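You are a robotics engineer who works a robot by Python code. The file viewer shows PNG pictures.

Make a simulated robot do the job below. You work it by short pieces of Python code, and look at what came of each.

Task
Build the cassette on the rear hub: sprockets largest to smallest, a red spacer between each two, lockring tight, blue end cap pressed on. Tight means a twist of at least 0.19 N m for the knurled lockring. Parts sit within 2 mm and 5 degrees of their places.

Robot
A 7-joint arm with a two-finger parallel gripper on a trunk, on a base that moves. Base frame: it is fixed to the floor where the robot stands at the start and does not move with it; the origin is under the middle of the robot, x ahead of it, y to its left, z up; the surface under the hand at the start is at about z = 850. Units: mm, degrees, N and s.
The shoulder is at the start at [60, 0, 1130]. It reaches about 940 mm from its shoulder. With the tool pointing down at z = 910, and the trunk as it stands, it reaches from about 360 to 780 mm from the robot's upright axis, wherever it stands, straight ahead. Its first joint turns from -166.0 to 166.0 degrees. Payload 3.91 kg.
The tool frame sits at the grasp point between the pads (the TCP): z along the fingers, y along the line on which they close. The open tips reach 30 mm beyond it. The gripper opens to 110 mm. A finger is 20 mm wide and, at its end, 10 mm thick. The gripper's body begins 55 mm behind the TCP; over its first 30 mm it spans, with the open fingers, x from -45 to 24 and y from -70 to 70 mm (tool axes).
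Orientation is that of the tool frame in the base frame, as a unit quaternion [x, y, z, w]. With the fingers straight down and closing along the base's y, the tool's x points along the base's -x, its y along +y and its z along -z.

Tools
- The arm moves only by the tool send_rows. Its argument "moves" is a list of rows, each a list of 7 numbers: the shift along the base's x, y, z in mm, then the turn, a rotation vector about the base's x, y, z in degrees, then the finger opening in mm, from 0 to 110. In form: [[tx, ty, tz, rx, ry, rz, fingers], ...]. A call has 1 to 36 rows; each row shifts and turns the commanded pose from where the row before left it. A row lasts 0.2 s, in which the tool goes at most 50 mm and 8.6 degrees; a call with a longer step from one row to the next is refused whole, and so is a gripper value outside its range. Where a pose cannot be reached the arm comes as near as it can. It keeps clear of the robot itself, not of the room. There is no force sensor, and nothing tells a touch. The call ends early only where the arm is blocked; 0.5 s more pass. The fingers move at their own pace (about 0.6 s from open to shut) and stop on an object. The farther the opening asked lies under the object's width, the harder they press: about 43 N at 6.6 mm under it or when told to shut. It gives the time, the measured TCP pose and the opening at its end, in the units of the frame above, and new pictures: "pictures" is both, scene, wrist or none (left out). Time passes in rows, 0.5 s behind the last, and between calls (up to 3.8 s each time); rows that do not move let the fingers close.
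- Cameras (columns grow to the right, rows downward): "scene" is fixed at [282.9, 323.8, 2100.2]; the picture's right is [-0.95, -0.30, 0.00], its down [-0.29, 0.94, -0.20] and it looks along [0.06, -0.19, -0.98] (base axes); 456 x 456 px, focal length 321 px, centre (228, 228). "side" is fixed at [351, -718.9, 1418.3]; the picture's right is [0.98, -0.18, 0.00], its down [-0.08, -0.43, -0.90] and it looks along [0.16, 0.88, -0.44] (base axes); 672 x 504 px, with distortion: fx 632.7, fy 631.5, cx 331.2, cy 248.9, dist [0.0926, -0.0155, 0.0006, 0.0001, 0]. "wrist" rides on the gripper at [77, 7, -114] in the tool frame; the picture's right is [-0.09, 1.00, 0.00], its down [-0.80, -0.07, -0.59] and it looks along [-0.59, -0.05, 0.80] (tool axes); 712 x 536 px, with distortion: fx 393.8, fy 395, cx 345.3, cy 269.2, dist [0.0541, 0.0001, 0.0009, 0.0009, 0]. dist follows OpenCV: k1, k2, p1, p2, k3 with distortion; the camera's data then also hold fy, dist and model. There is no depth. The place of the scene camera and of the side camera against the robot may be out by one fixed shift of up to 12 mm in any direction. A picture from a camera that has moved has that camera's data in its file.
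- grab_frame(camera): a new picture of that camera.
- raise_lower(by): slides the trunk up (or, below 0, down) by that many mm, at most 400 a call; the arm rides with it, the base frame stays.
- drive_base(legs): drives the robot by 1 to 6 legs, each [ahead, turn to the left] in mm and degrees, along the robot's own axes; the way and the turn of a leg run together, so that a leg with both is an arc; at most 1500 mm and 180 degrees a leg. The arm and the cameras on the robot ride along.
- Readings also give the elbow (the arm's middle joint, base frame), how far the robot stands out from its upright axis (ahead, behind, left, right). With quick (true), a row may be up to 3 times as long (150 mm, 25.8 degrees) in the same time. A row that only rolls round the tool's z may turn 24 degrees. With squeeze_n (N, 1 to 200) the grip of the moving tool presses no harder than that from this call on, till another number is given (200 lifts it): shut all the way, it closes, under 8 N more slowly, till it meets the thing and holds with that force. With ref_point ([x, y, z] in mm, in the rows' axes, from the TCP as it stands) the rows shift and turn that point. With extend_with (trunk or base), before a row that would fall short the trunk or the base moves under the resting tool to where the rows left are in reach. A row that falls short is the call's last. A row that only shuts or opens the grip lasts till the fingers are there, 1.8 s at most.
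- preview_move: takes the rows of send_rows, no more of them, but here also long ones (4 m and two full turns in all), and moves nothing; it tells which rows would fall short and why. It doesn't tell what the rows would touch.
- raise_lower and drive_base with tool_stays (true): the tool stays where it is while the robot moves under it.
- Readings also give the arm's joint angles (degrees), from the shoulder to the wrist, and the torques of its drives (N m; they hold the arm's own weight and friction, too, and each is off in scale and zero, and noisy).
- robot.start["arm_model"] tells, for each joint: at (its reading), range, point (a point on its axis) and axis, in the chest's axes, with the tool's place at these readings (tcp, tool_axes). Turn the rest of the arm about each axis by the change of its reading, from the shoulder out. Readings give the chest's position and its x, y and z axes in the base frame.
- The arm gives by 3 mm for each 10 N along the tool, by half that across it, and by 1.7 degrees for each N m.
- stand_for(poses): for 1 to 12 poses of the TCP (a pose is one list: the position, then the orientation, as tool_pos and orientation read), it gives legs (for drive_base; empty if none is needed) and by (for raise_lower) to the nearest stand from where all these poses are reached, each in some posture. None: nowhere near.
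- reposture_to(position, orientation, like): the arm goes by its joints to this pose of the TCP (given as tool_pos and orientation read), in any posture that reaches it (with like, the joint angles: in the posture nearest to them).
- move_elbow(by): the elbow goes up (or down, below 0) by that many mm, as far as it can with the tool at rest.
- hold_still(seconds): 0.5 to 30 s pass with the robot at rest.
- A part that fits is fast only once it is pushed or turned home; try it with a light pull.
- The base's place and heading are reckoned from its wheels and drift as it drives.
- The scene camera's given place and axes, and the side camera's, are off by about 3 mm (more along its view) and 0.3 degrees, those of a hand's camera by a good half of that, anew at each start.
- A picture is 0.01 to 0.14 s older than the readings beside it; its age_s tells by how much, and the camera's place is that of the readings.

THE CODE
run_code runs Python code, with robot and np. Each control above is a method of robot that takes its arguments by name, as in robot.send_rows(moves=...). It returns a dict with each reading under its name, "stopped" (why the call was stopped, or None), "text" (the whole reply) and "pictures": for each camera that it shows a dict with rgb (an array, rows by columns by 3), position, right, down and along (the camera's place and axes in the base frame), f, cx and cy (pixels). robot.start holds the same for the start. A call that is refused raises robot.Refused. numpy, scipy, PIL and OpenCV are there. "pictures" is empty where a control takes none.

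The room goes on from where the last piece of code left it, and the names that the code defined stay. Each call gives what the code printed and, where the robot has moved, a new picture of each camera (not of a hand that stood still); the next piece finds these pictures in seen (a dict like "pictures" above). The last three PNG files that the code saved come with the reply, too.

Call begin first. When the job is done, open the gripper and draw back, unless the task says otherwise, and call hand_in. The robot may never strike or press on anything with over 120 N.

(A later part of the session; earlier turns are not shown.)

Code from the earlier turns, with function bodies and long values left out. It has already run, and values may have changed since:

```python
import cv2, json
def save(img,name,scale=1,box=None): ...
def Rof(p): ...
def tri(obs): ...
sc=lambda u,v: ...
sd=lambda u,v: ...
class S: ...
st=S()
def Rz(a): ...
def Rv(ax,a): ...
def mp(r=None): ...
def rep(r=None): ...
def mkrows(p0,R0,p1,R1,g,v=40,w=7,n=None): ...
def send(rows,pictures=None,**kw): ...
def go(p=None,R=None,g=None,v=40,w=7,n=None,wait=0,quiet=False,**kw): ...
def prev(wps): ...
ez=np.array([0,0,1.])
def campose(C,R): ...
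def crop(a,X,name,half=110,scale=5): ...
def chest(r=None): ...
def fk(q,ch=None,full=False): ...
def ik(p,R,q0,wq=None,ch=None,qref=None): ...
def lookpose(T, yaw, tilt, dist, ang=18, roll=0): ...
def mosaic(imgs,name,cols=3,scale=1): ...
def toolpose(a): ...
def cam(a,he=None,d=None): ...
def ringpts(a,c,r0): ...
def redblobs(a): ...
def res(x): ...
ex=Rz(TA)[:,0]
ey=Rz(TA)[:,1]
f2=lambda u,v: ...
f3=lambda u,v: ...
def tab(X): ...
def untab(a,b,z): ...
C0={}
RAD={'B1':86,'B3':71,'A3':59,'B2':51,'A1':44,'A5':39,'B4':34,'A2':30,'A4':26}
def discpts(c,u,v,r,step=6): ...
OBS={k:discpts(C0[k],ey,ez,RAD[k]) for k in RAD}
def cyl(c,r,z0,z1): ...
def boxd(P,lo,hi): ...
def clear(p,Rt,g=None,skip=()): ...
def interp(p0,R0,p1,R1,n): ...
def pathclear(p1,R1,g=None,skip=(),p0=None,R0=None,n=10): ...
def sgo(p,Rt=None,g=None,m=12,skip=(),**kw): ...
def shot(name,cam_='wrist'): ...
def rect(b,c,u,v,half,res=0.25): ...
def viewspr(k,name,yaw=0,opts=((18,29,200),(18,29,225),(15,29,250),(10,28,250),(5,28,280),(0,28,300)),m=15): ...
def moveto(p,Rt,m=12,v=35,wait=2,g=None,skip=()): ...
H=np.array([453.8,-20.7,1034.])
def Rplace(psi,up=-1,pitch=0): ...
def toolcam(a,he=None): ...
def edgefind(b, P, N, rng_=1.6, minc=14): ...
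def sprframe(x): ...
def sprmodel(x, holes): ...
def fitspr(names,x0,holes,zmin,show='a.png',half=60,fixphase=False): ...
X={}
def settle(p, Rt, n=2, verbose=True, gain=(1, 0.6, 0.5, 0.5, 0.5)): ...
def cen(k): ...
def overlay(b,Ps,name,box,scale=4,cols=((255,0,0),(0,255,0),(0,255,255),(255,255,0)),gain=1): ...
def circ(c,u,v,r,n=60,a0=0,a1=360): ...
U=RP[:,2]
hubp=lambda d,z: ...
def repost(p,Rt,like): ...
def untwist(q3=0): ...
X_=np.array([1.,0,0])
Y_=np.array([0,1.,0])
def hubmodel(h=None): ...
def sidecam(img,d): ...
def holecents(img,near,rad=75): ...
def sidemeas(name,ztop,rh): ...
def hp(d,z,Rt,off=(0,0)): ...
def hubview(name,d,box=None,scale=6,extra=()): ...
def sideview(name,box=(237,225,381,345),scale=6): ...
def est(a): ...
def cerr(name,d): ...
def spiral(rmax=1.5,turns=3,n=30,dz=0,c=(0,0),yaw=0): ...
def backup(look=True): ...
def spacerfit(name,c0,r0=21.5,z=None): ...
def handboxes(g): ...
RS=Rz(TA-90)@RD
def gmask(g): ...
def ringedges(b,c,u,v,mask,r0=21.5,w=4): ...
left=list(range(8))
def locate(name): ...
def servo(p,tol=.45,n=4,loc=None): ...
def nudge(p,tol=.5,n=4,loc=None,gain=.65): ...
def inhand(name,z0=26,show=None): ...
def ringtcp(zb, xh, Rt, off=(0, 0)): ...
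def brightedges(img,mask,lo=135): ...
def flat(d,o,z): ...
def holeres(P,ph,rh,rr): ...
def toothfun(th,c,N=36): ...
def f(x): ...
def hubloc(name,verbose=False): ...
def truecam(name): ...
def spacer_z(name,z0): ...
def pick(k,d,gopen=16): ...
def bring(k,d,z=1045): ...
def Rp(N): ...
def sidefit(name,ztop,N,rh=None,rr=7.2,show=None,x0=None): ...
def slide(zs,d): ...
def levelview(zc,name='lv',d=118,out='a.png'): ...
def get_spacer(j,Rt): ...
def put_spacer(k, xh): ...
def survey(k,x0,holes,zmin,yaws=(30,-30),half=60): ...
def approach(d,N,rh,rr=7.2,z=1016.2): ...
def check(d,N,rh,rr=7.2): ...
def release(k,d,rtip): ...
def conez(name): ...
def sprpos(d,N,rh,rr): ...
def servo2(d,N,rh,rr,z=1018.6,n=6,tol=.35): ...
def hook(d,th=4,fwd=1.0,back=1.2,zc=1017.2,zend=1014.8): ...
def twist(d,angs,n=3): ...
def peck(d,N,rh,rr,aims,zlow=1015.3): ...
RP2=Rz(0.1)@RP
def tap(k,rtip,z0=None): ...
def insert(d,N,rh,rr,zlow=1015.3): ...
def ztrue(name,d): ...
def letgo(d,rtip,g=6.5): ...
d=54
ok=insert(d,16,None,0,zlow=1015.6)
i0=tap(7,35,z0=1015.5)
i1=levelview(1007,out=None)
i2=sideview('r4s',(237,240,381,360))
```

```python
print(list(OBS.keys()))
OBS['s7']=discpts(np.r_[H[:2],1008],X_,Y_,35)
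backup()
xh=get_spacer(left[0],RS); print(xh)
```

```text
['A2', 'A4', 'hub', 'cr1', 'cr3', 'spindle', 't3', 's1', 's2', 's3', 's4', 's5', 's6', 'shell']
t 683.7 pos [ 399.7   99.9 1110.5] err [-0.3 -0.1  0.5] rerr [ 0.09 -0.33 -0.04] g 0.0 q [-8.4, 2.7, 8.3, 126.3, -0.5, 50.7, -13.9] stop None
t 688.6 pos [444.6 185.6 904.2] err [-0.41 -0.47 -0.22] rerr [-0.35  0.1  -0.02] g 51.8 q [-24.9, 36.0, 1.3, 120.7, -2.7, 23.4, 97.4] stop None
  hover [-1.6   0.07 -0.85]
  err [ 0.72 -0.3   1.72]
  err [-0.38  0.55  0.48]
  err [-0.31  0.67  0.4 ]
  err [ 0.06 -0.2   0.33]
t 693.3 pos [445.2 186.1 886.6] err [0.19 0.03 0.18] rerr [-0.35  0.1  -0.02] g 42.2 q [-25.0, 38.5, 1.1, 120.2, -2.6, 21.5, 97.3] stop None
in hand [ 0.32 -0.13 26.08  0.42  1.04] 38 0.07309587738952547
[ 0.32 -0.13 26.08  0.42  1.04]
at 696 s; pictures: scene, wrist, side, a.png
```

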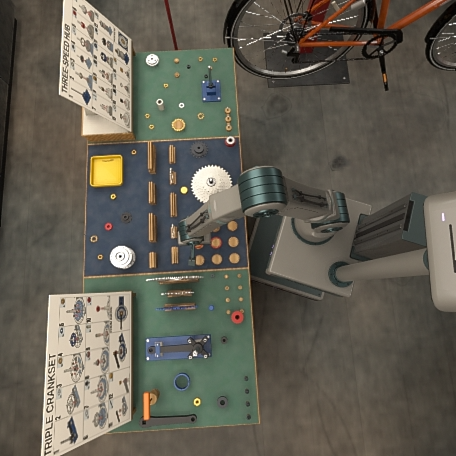

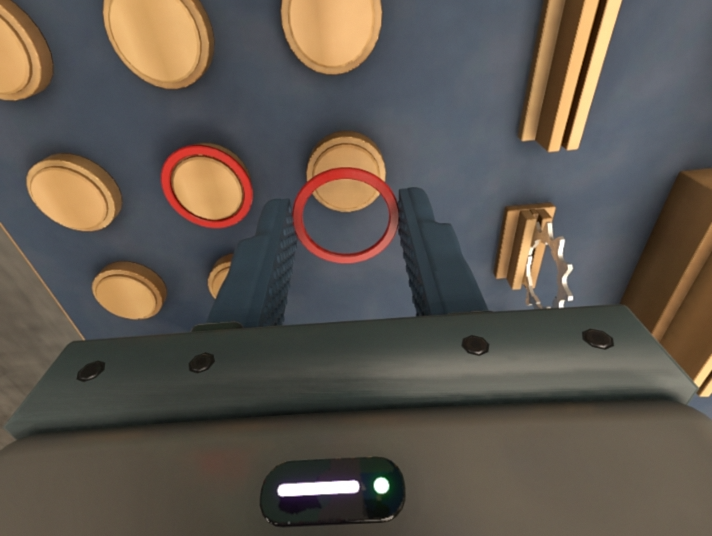

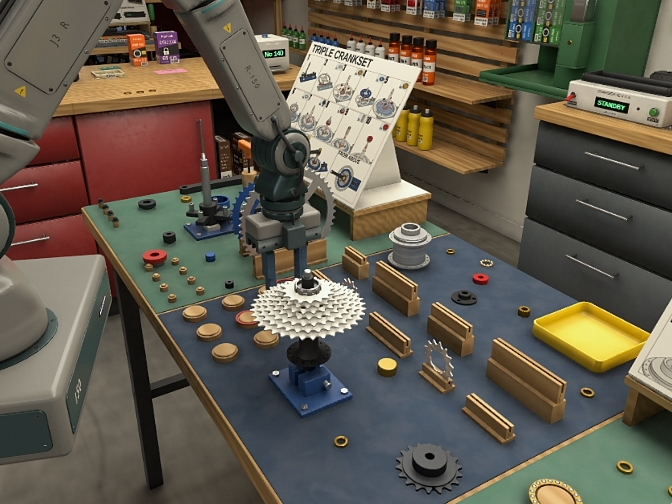

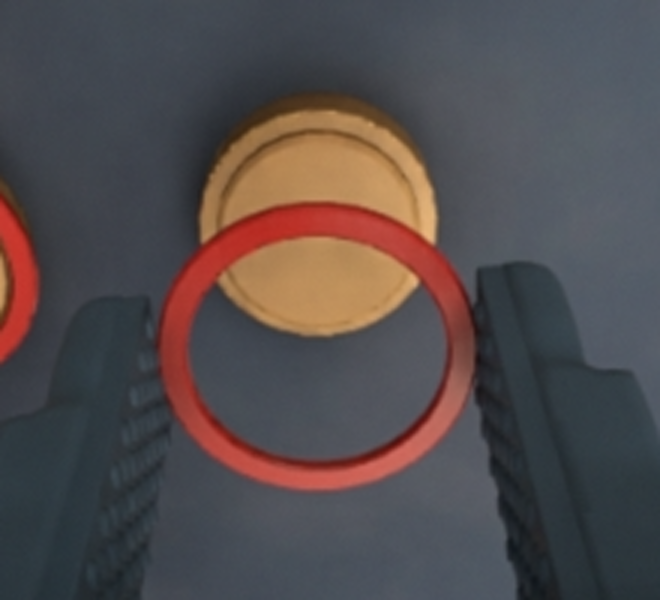

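```python
put_spacer(7,xh)
```

```text
hubloc [ 0.57  0.01  2.21 -0.18] 817 0.04340245094235694
  err [-0.93 -0.7   0.66]
  err [ 0.21 -0.26  0.68]
  err [ 0.19 -0.31  0.67]
  err [ 0.17 -0.21 -0.44]
  err [-0.06  0.88 -0.56]
  err [-1.13  0.51  0.4 ]
  err [ 0.29 -0.04  0.25]
1014 [ 0.43  0.01 -0.21]
in hand [-0.28 -0.21 27.48  0.12  0.43] 38 0.0328200657484802
1010 [ 0.26  0.29 -0.08]
in hand [-0.32 -0.21 27.51  0.11  0.28] 33 0.04076103642760804
end [ 0.26  0.28 -0.04]
hubloc [ 0.6   0.6   1.87 -0.23] 752 0.043088235410273575
at 709 s; pictures: scene, wrist, side, a.png
```

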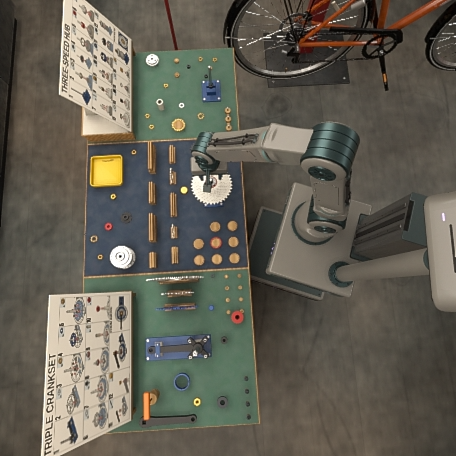

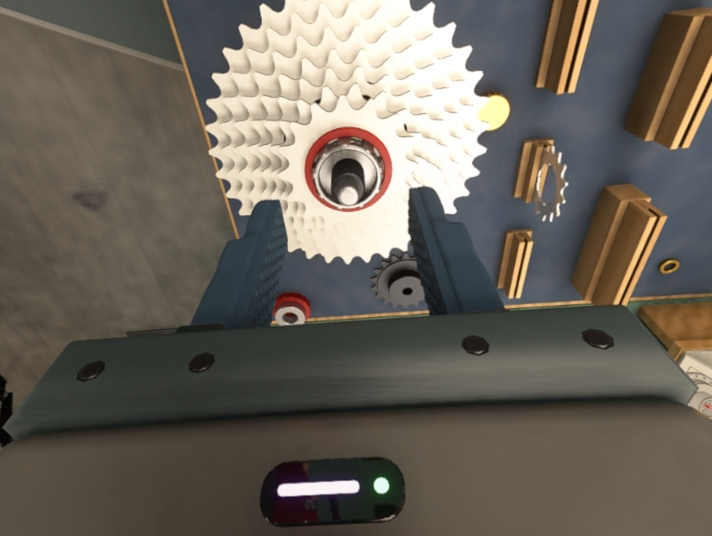

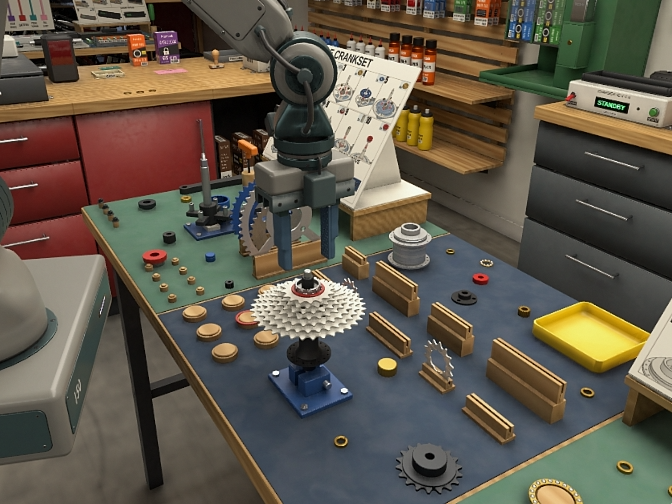

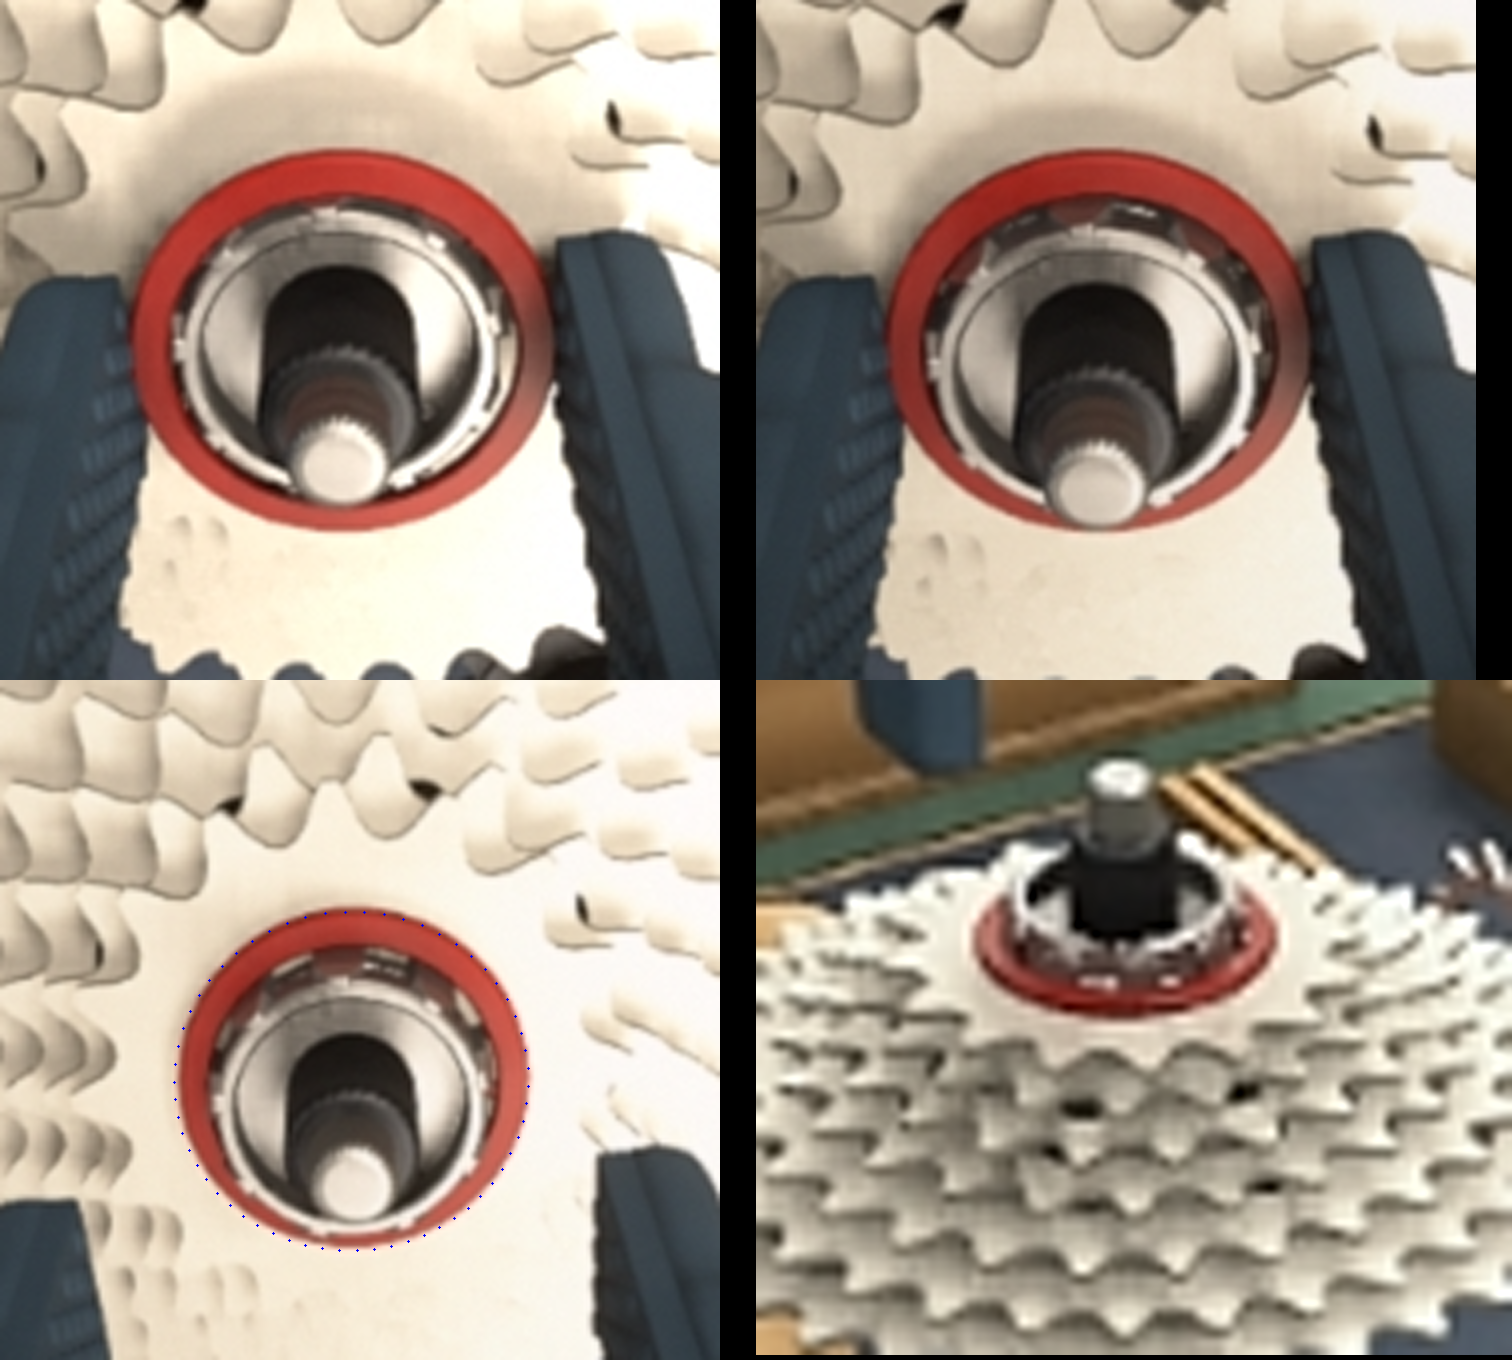

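```python
print(tab(C0['A2']), tab(C0['A4']), {k:v for k,v in X.items() if k[0]=='A'})
survey('A2',[157.7,tab(C0['A2'])[1],884.7,0,-.5,0,16.,17.3,9,29.3,4.3],False,874,(30,-30),40)
```

```text
[161.6  -80.5  880.41] [159.07 145.05 880.78] {'A3': array([157.73,  35.18, 912.87,  -0.07,  -0.85,   0.11,  16.05,  17.37,   9.  ,  36.66,   7.36]), 'A1': array([ 157.43, -179.39,  899.3 ,    0.09,   -0.9 ,   -0.02,   15.85,   17.2 ,    9.  ,   29.51,    4.31]), 'A5': array([158.1 , 235.43, 893.3 ,  -0.07,  -1.16,   0.  ,  16.07,  17.38,   9.  ,  29.3 ,   4.3 ])}
t 717.9 pos [615.4 -71.9 931.4] err [ 0.28 -0.05 -0.78] rerr [ 0.25  0.05 -0.34] g 109.6 q [25.7, 44.3, 16.8, 99.8, 9.9, 29.8, -73.2] stop None
t 721.9 pos [573.4 -36.4 977.2] err [-1.44 -0.58 -1.31] rerr [-0.03 -0.13  0.06] g 109.6 q [-5.6, 32.6, -11.8, 110.1, 11.6, 28.3, -4.5] stop None
x [158.81 -79.96 886.45  -0.2    0.19   0.    15.83  17.21   9.    29.3    4.3 ] 
ds [-0.11 -0.54 -0.39 -0.06  0.09  0.01  0.71  0.07  0.24] n [49, 48, 45] med 0.16902792581784323
at 722 s; pictures: scene, wrist, side, a.png
```

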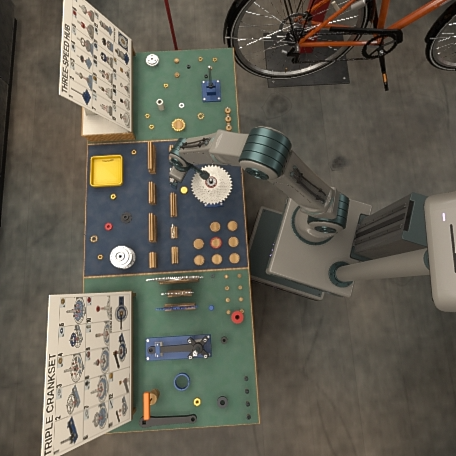

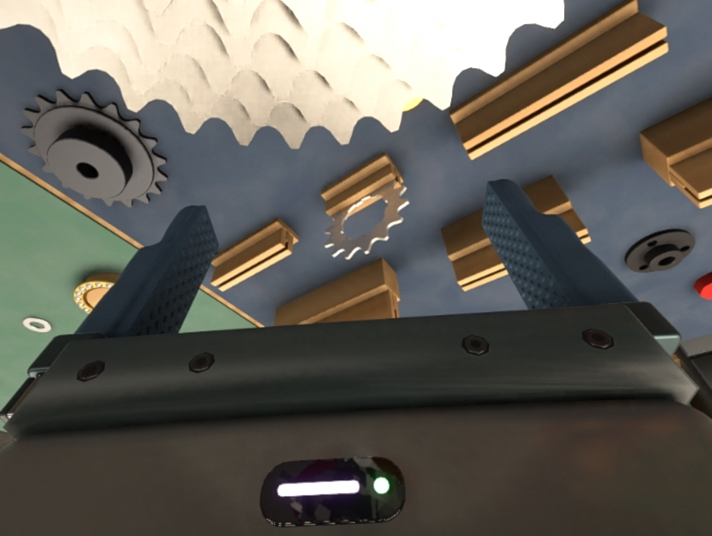

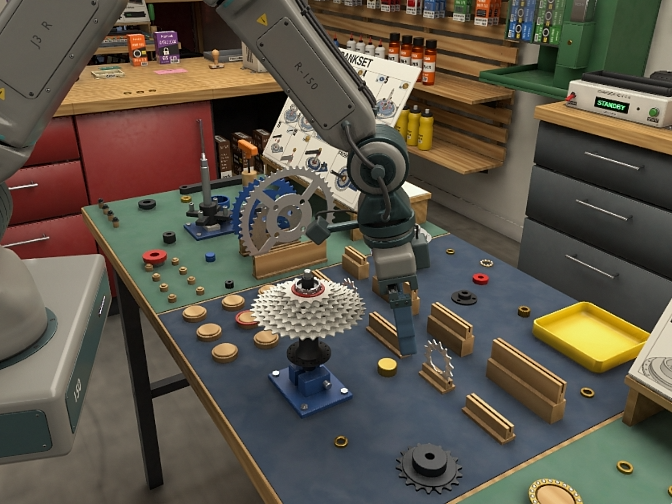

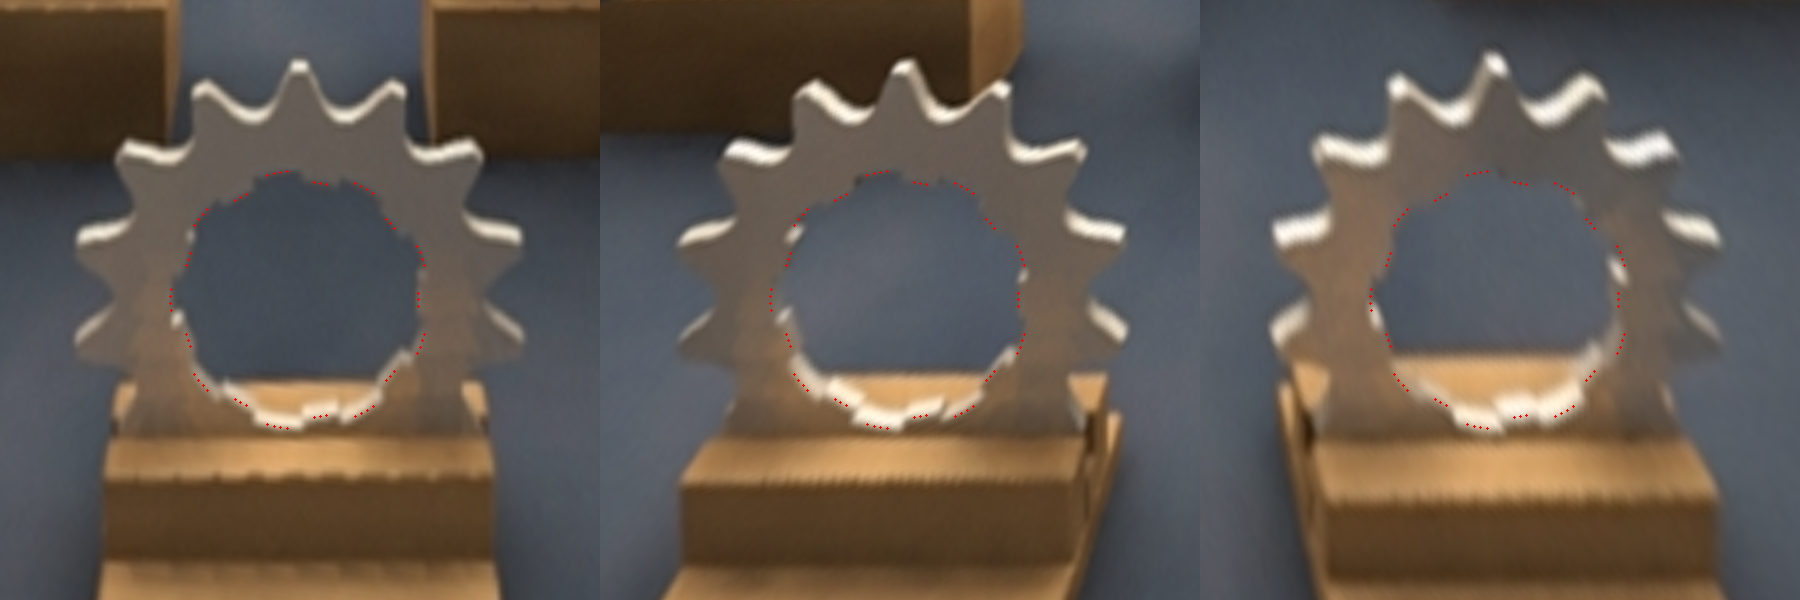

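```python
X['A2'][:3]=[157.9,-80.0,886.0]; RAD['A2']=31
d=53
pick('A2',d)
```

```text
clear at grasp (np.float64(35.1), 's1', 'body')
settled err [-0.38  0.69  0.7 ] [ 0.25 -0.04 -0.18]
settled err [-0.46 -0.26  1.83] [-0.47  0.32 -0.18]
t 733.7 pos [629.9 -39.2 940.3] err [-0.9  -0.63  1.3 ] rerr [-0.35 -0.31 -0.09] g 0.7 q [10.2, 46.1, 9.5, 89.6, -10.0, 44.9, -107.3] stop None
grasp err [-0.52 -0.07  1.83] [-0.71  0.11  1.86]
at 736 s; pictures: scene, wrist, side, a.png
```

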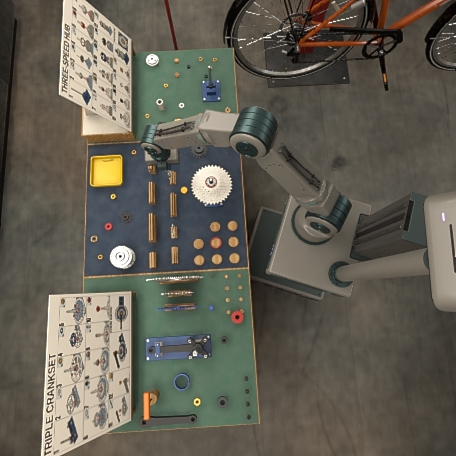

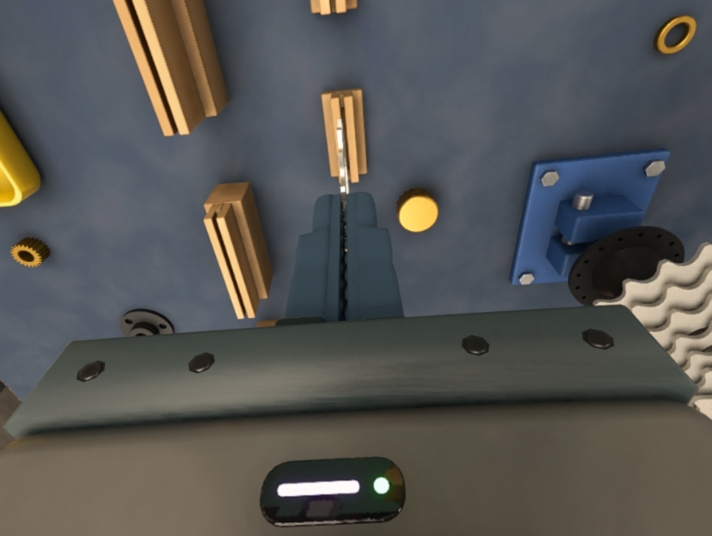

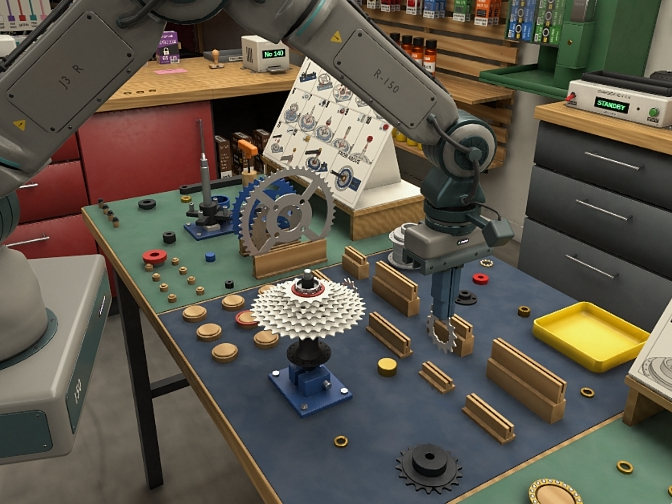

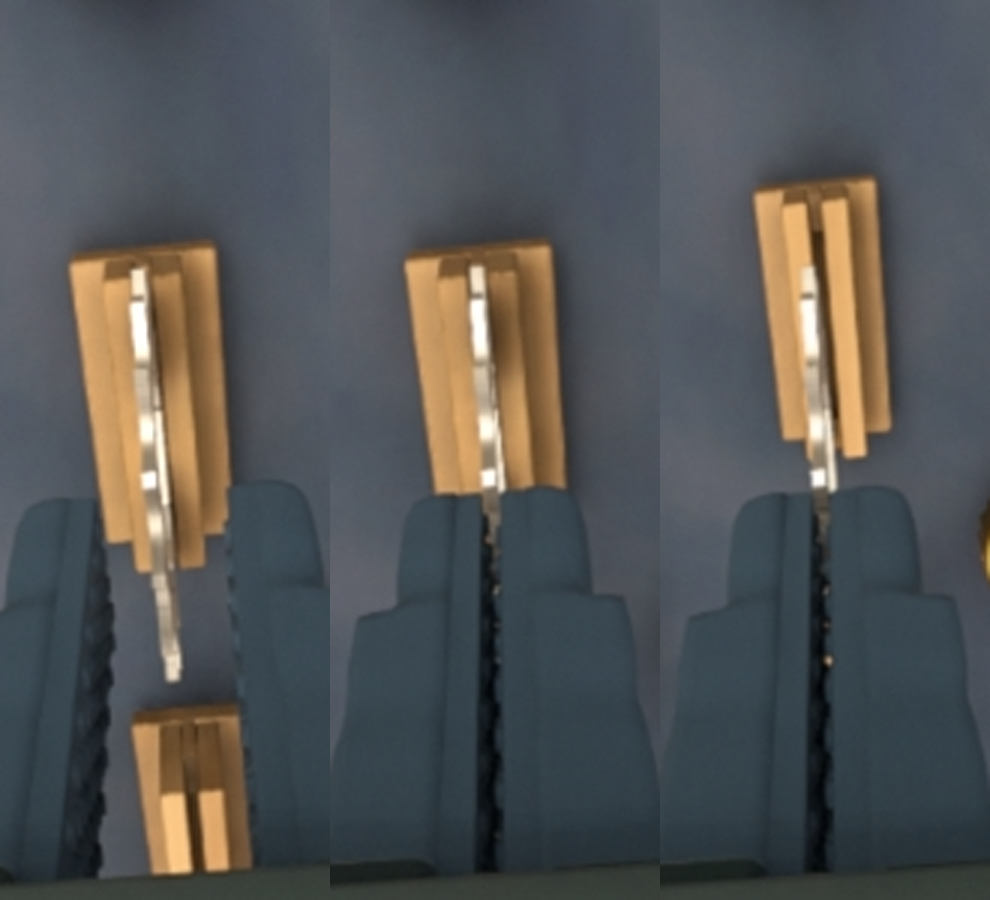

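```python
im=sideview('gs',(405,295,485,365),10); save(im,'a.png')
```

```text
at 736 s; pictures: a.png
```

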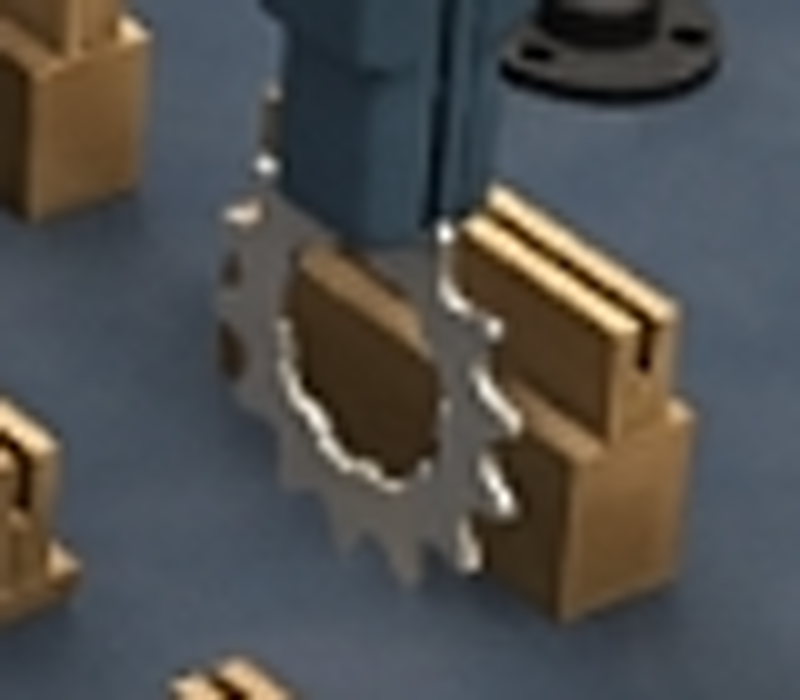

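```python
d=54.8
c=st.p+st.R[:,2]*d; R0=st.R.copy()
Rt=Rv(ey,30)@R0
print(Rt[:,2]@ex, prev([(c-Rt[:,2]*d,Rt)]))
a0=shot('t0')
sgo(c-Rt[:,2]*d,Rt,w=5,wait=8,m=8); a1=shot('t1')
go(c-R0[:,2]*d,R0,w=5,wait=1); a2=shot('t2')
mosaic([cv2.resize(a['rgb'][100:240,310:380],None,fx=6,fy=6,interpolation=cv2.INTER_CUBIC) for a in (a0,a1,a2)],'a.png',3)
```

```text
-0.4999999999999899 every row is in reach
t 738.9 pos [658.  -29.4 982.9] err [ 1.61 -0.64  1.24] rerr [-0.11  0.17  0.16] g 0.7 q [1.7, 63.9, 5.7, 49.6, -14.6, 95.7, -106.6] stop None
t 740.8 pos [631.4 -38.  991.5] err [0.6  0.57 2.5 ] rerr [-0.09  0.06  0.14] g 0.7 q [10.1, 41.6, 9.4, 88.4, -8.0, 50.8, -109.0] stop None
at 741 s; pictures: scene, wrist, side, a.png
```

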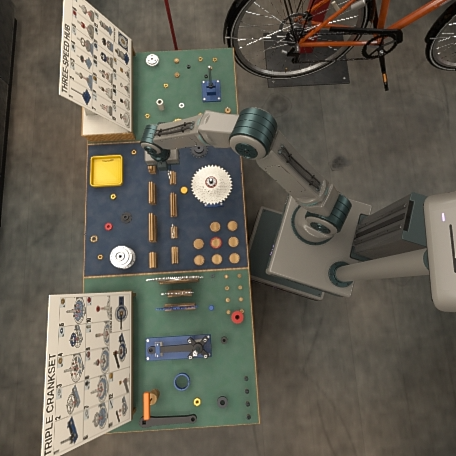

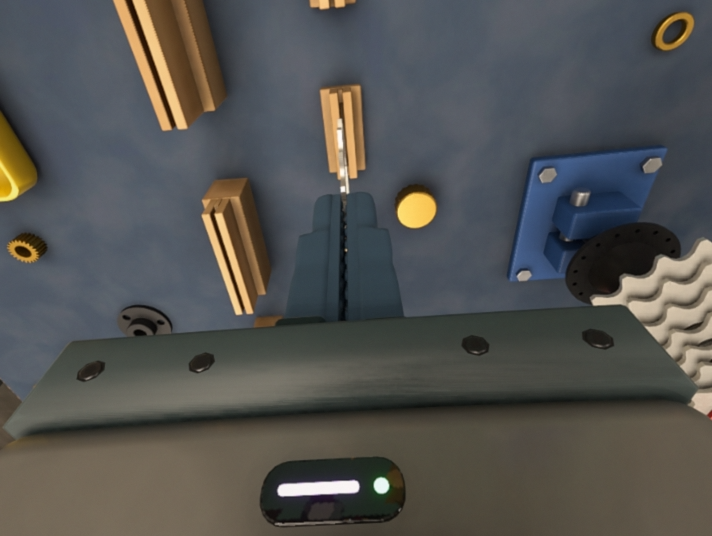

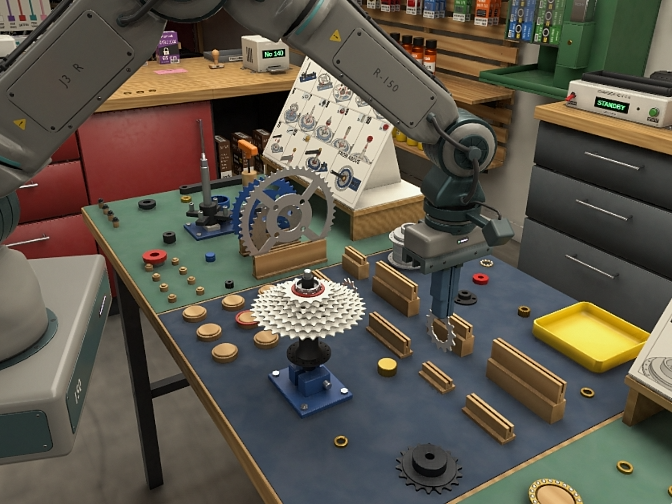

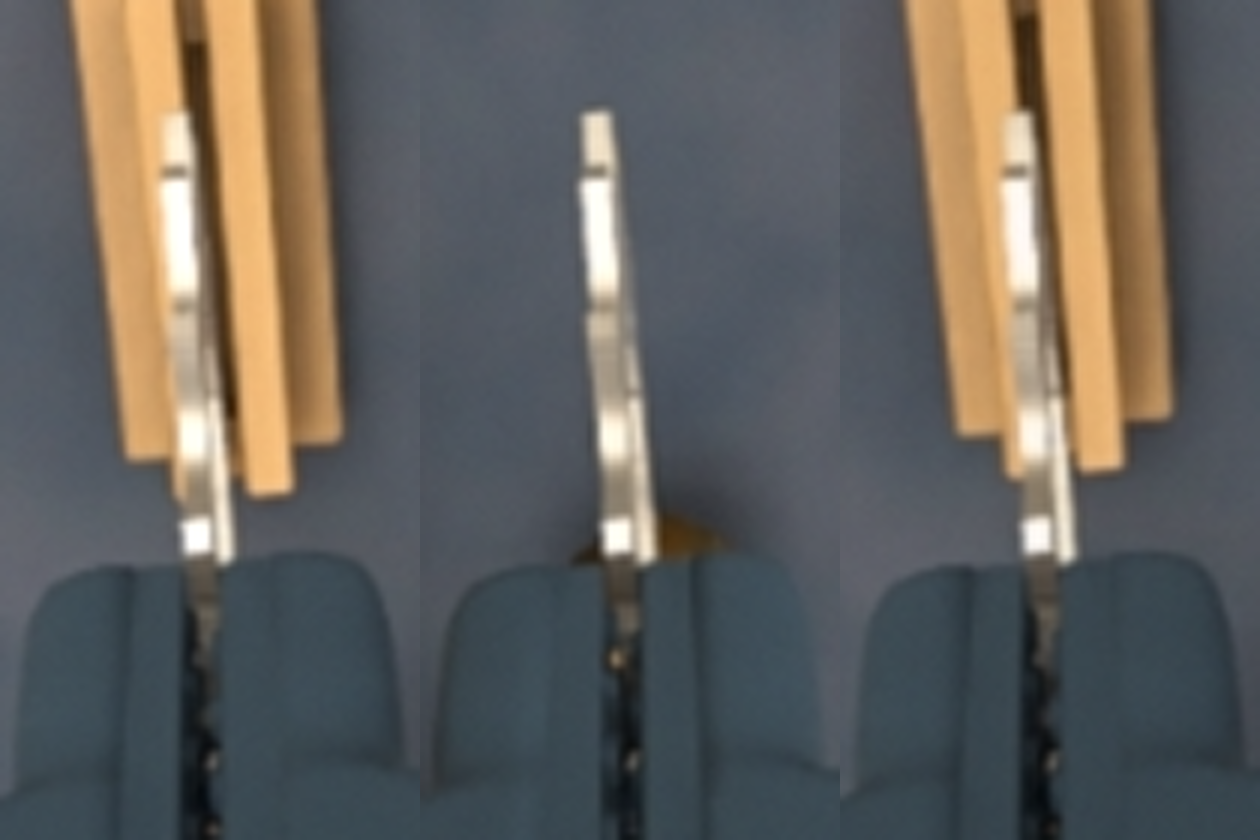

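```python
bring('A2',d)
shot('r1'); shot('r1s','side'); c=cerr('r1',d); x=sidefit('r1s',c[2]+1,14,None,0); print('  readings',c)
AIM8=np.array([-.35,.7])
e=np.array([x[0]*.8+c[0]*.2,x[1]*.6+c[1]*.4])-AIM8
go(st.p+np.r_[-.8*e,1021.5-st.p[2]],v=6,wait=2,quiet=True)
for i in range(3):
    c,ph=sprpos(d,14,None,0); e=c[:2]-AIM8
    if np.abs(e).max()<.3: break
    go(st.p-np.r_[.7*e,0],wait=2,quiet=True)
x,im=sidefit('r1s',c[2]+1,14,None,0,show=1); mosaic([im,hubview('r2',d)],'a.png',2)
```

```text
t 749.6 pos [ 425.9   25.7 1045.4] err [ 0.41 -0.52  0.4 ] rerr [-0.2   0.11 -0.28] g 0.7 q [-30.9, 41.0, 7.5, 136.7, -84.6, 95.1, 87.7] stop None
settled err [-0.94  1.02  1.21] [ 0.14 -0.21  0.33]
side centre [ 0.62 -0.55] phase 10.73 tooth 18.55 dr 0.18 inl 186 188
  readings [  -0.7     1.17 1046.2 ]
side centre [ 0.57 -1.55] phase 10.67 tooth 18.5 dr 0.37 inl 166 191
   readings [   0.37   -0.13 1023.83] z 1023.83
side centre [0.35 2.14] phase 10.76 tooth 18.51 dr 0.5 inl 164 190
   readings [   0.55    2.92 1022.92] z 1022.92
side centre [-0.58  0.42] phase 10.71 tooth 18.44 dr 0.44 inl 173 214
   readings [  -1.94    0.33 1022.77] z 1022.77
side centre [-0.58  0.42] phase 10.71 tooth 18.44 dr 0.44 inl 173 214
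at 754 s; pictures: scene, wrist, side, a.png
```

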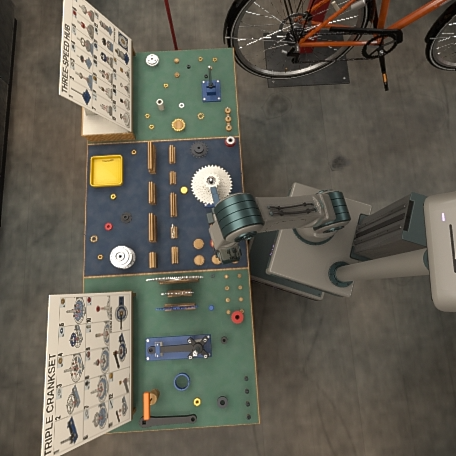

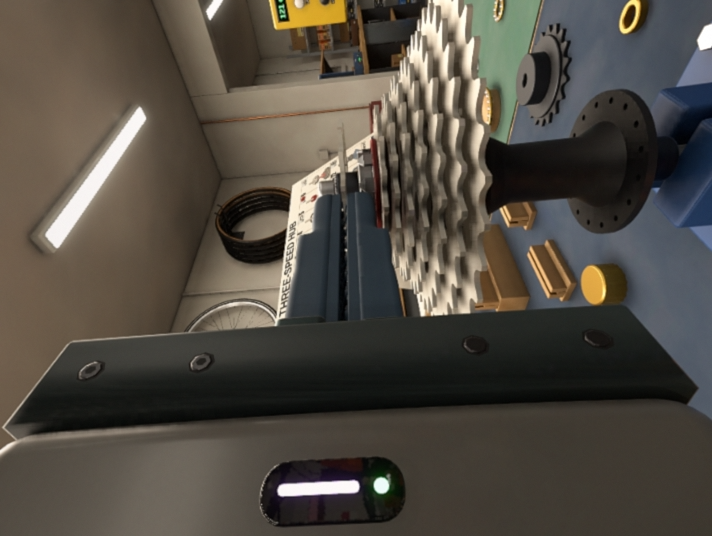

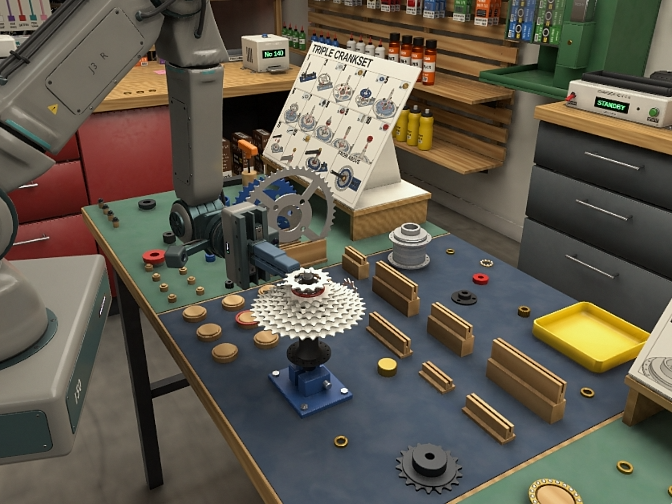

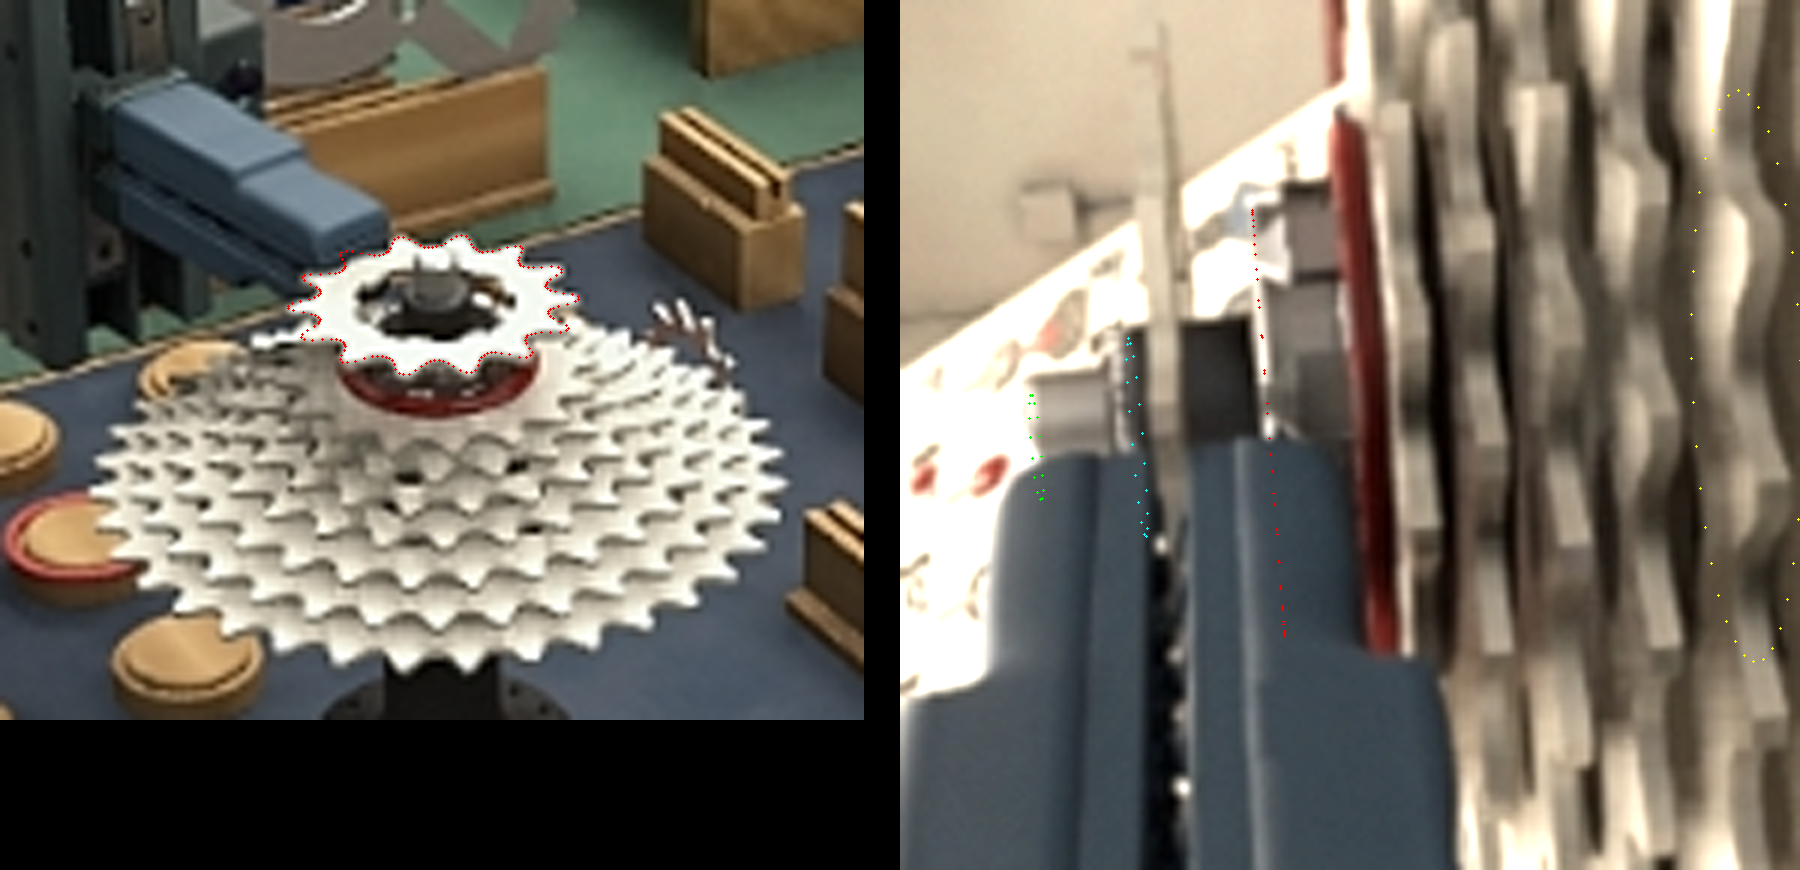

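```python
AX=np.cross(ez,U); c0=st.p+st.R[:,2]*d+np.r_[.15,.2,0]
def toc(f,s_,z,t,n,wait=0):
    Rt=Rv(AX,t)@RP2; c=np.r_[c0[:2],z]+U*f+AX*s_; go(c-Rt[:,2]*d,Rt,n=n,wait=wait,quiet=True)
def look2(tag=''):
    i0=hubview('r2',d); c=cerr('r2',d); print(tag,'centre',c,'f,s',np.r_[c[:2],0]@U,np.r_[c[:2],0]@AX,'cone',conez('r2')[0]); return i0,sideview('r2s',(257,245,361,335),8)
toc(.7,0,1021,7,5,2); A=look2('pitched')
toc(.7,0,1018,7,4,2); B=look2('far side in')
mosaic([A[0],A[1],B[0],B[1]],'a.png',2,.8)
```

```text
pitched centre [  -2.22    0.68 1021.83] f,s -1.7312320694957506 -1.5525163316123058 cone 1026.799999999996
far side in centre [  -2.43    1.47 1018.75] f,s -2.5123867247474108 -1.3240747127513695 cone 1025.3499999999974
at 757 s; pictures: scene, wrist, side, a.png
```

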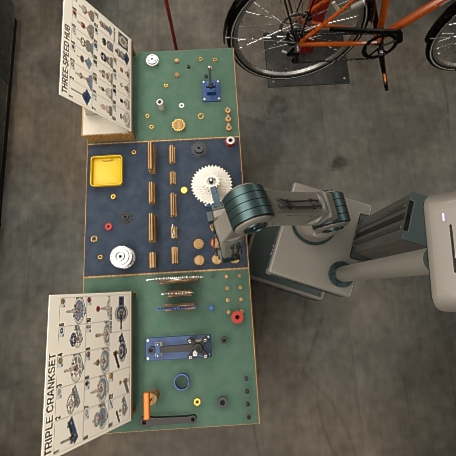

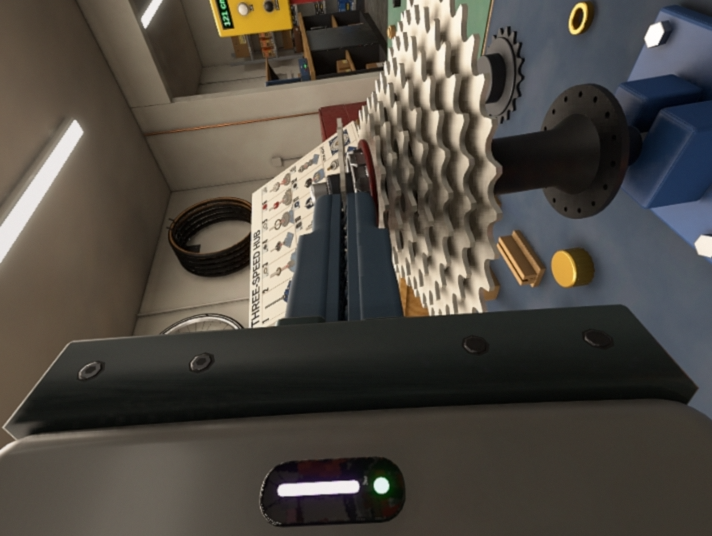

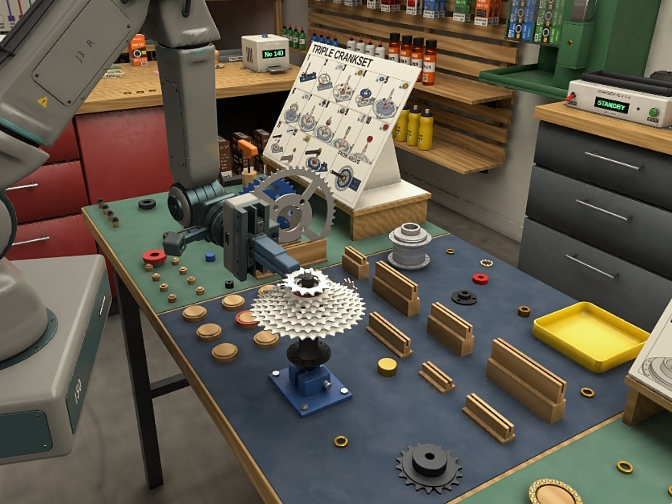

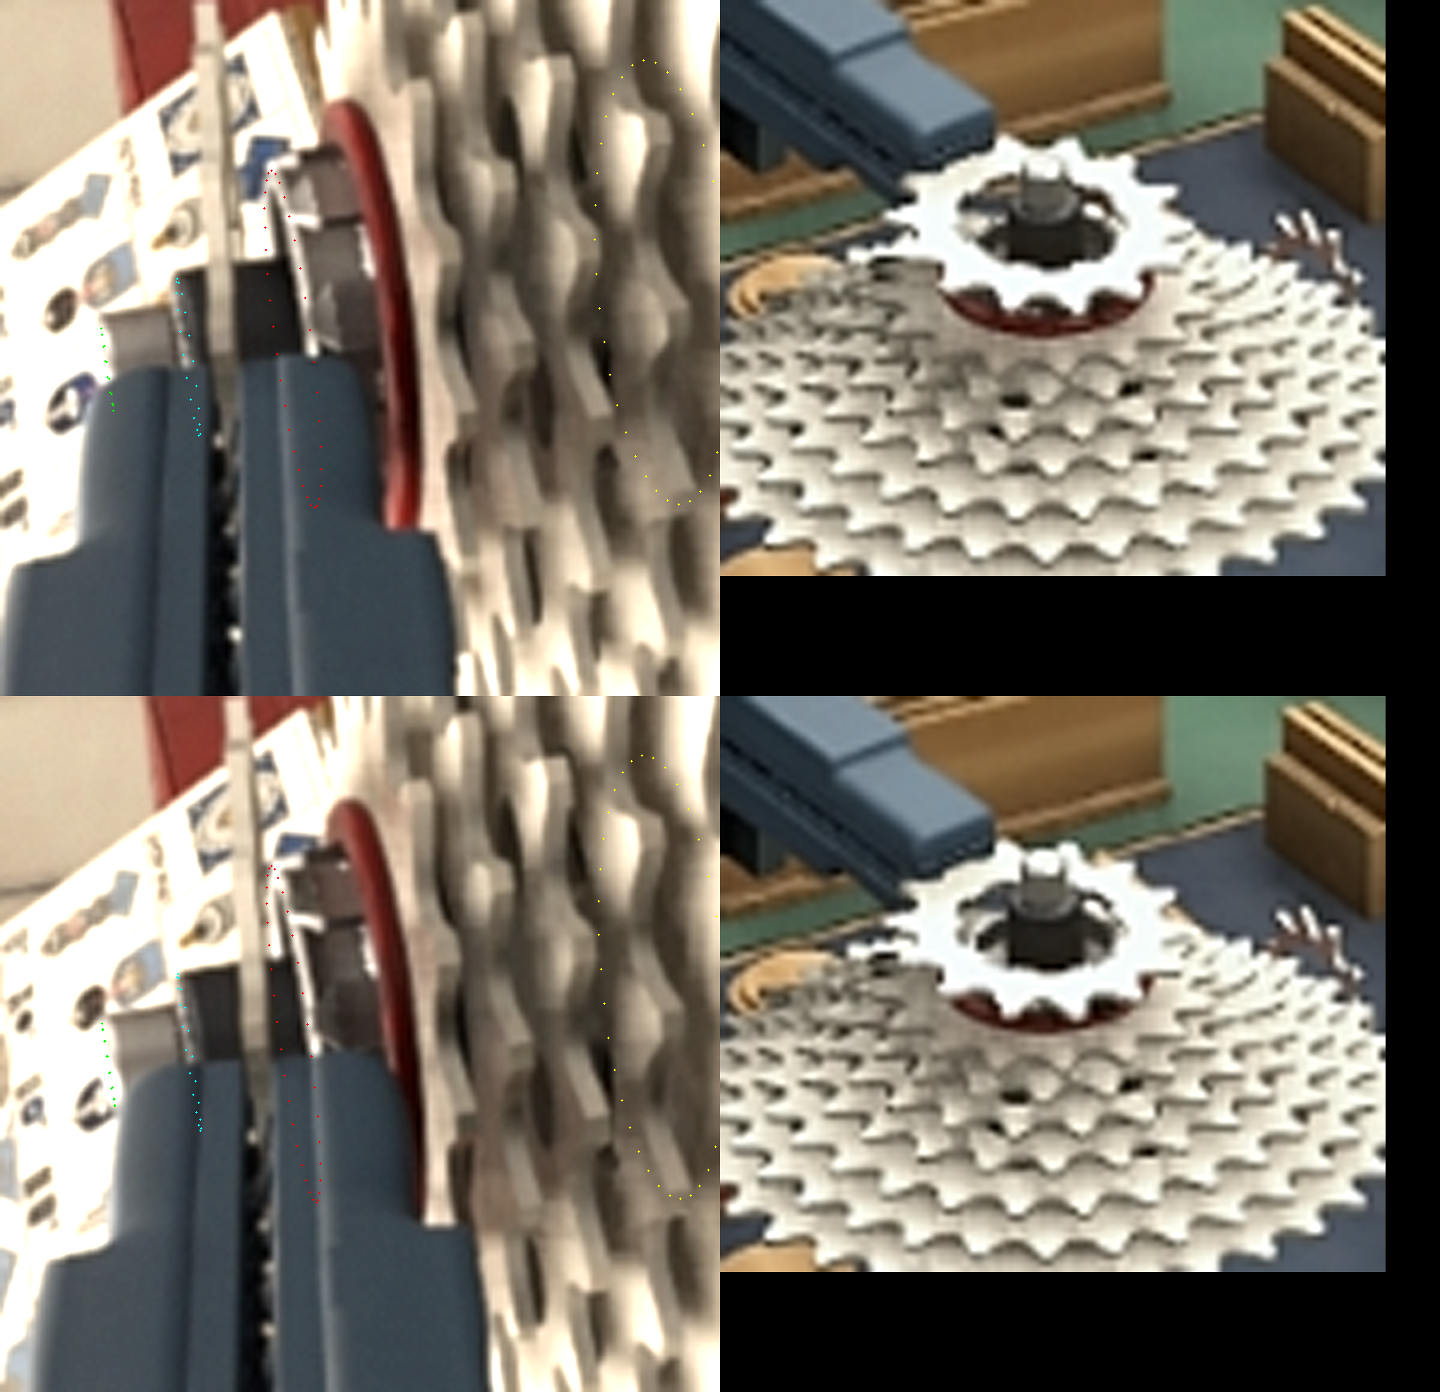

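```python
def sidefit_t(name,ztop,N,t,show=None):
    global flat
    f0=flat; n=Rv(AX,t)@ez; Rt=Rv(AX,t)
    def ft(d_,o,z):
        c=np.r_[H[:2],z]; s=((c-o)@n)/(d_@n); P=o+d_*s[:,None]-c; return (P@Rt)[:,:2]
    flat=ft
    try: return sidefit(name,ztop,N,None,0)
    finally: flat=f0
sidefit_t('r2s',1020.5,14,7)
toc(2.2,1.1,1019.3,7,3,2); A=look2('recentred'); z=cerr('r2',d)[2]+1026.6-conez('r2')[0]; print(z); sidefit_t('r2s',z+1,14,7)
mosaic([A[0],A[1]],'a.png',2)
```

```text
side centre [-1.1   0.14] phase 10.79 tooth 18.54 dr 0.39 inl 159 209
recentred centre [  -0.74   -0.62 1019.29] f,s 0.15034265235463268 -0.9492800848135883 cone 1025.3999999999974
1020.4894811478232
side centre [ 0.53 -0.46] phase 10.7 tooth 18.59 dr 0.38 inl 167 215
at 758 s; pictures: scene, wrist, side, a.png
```

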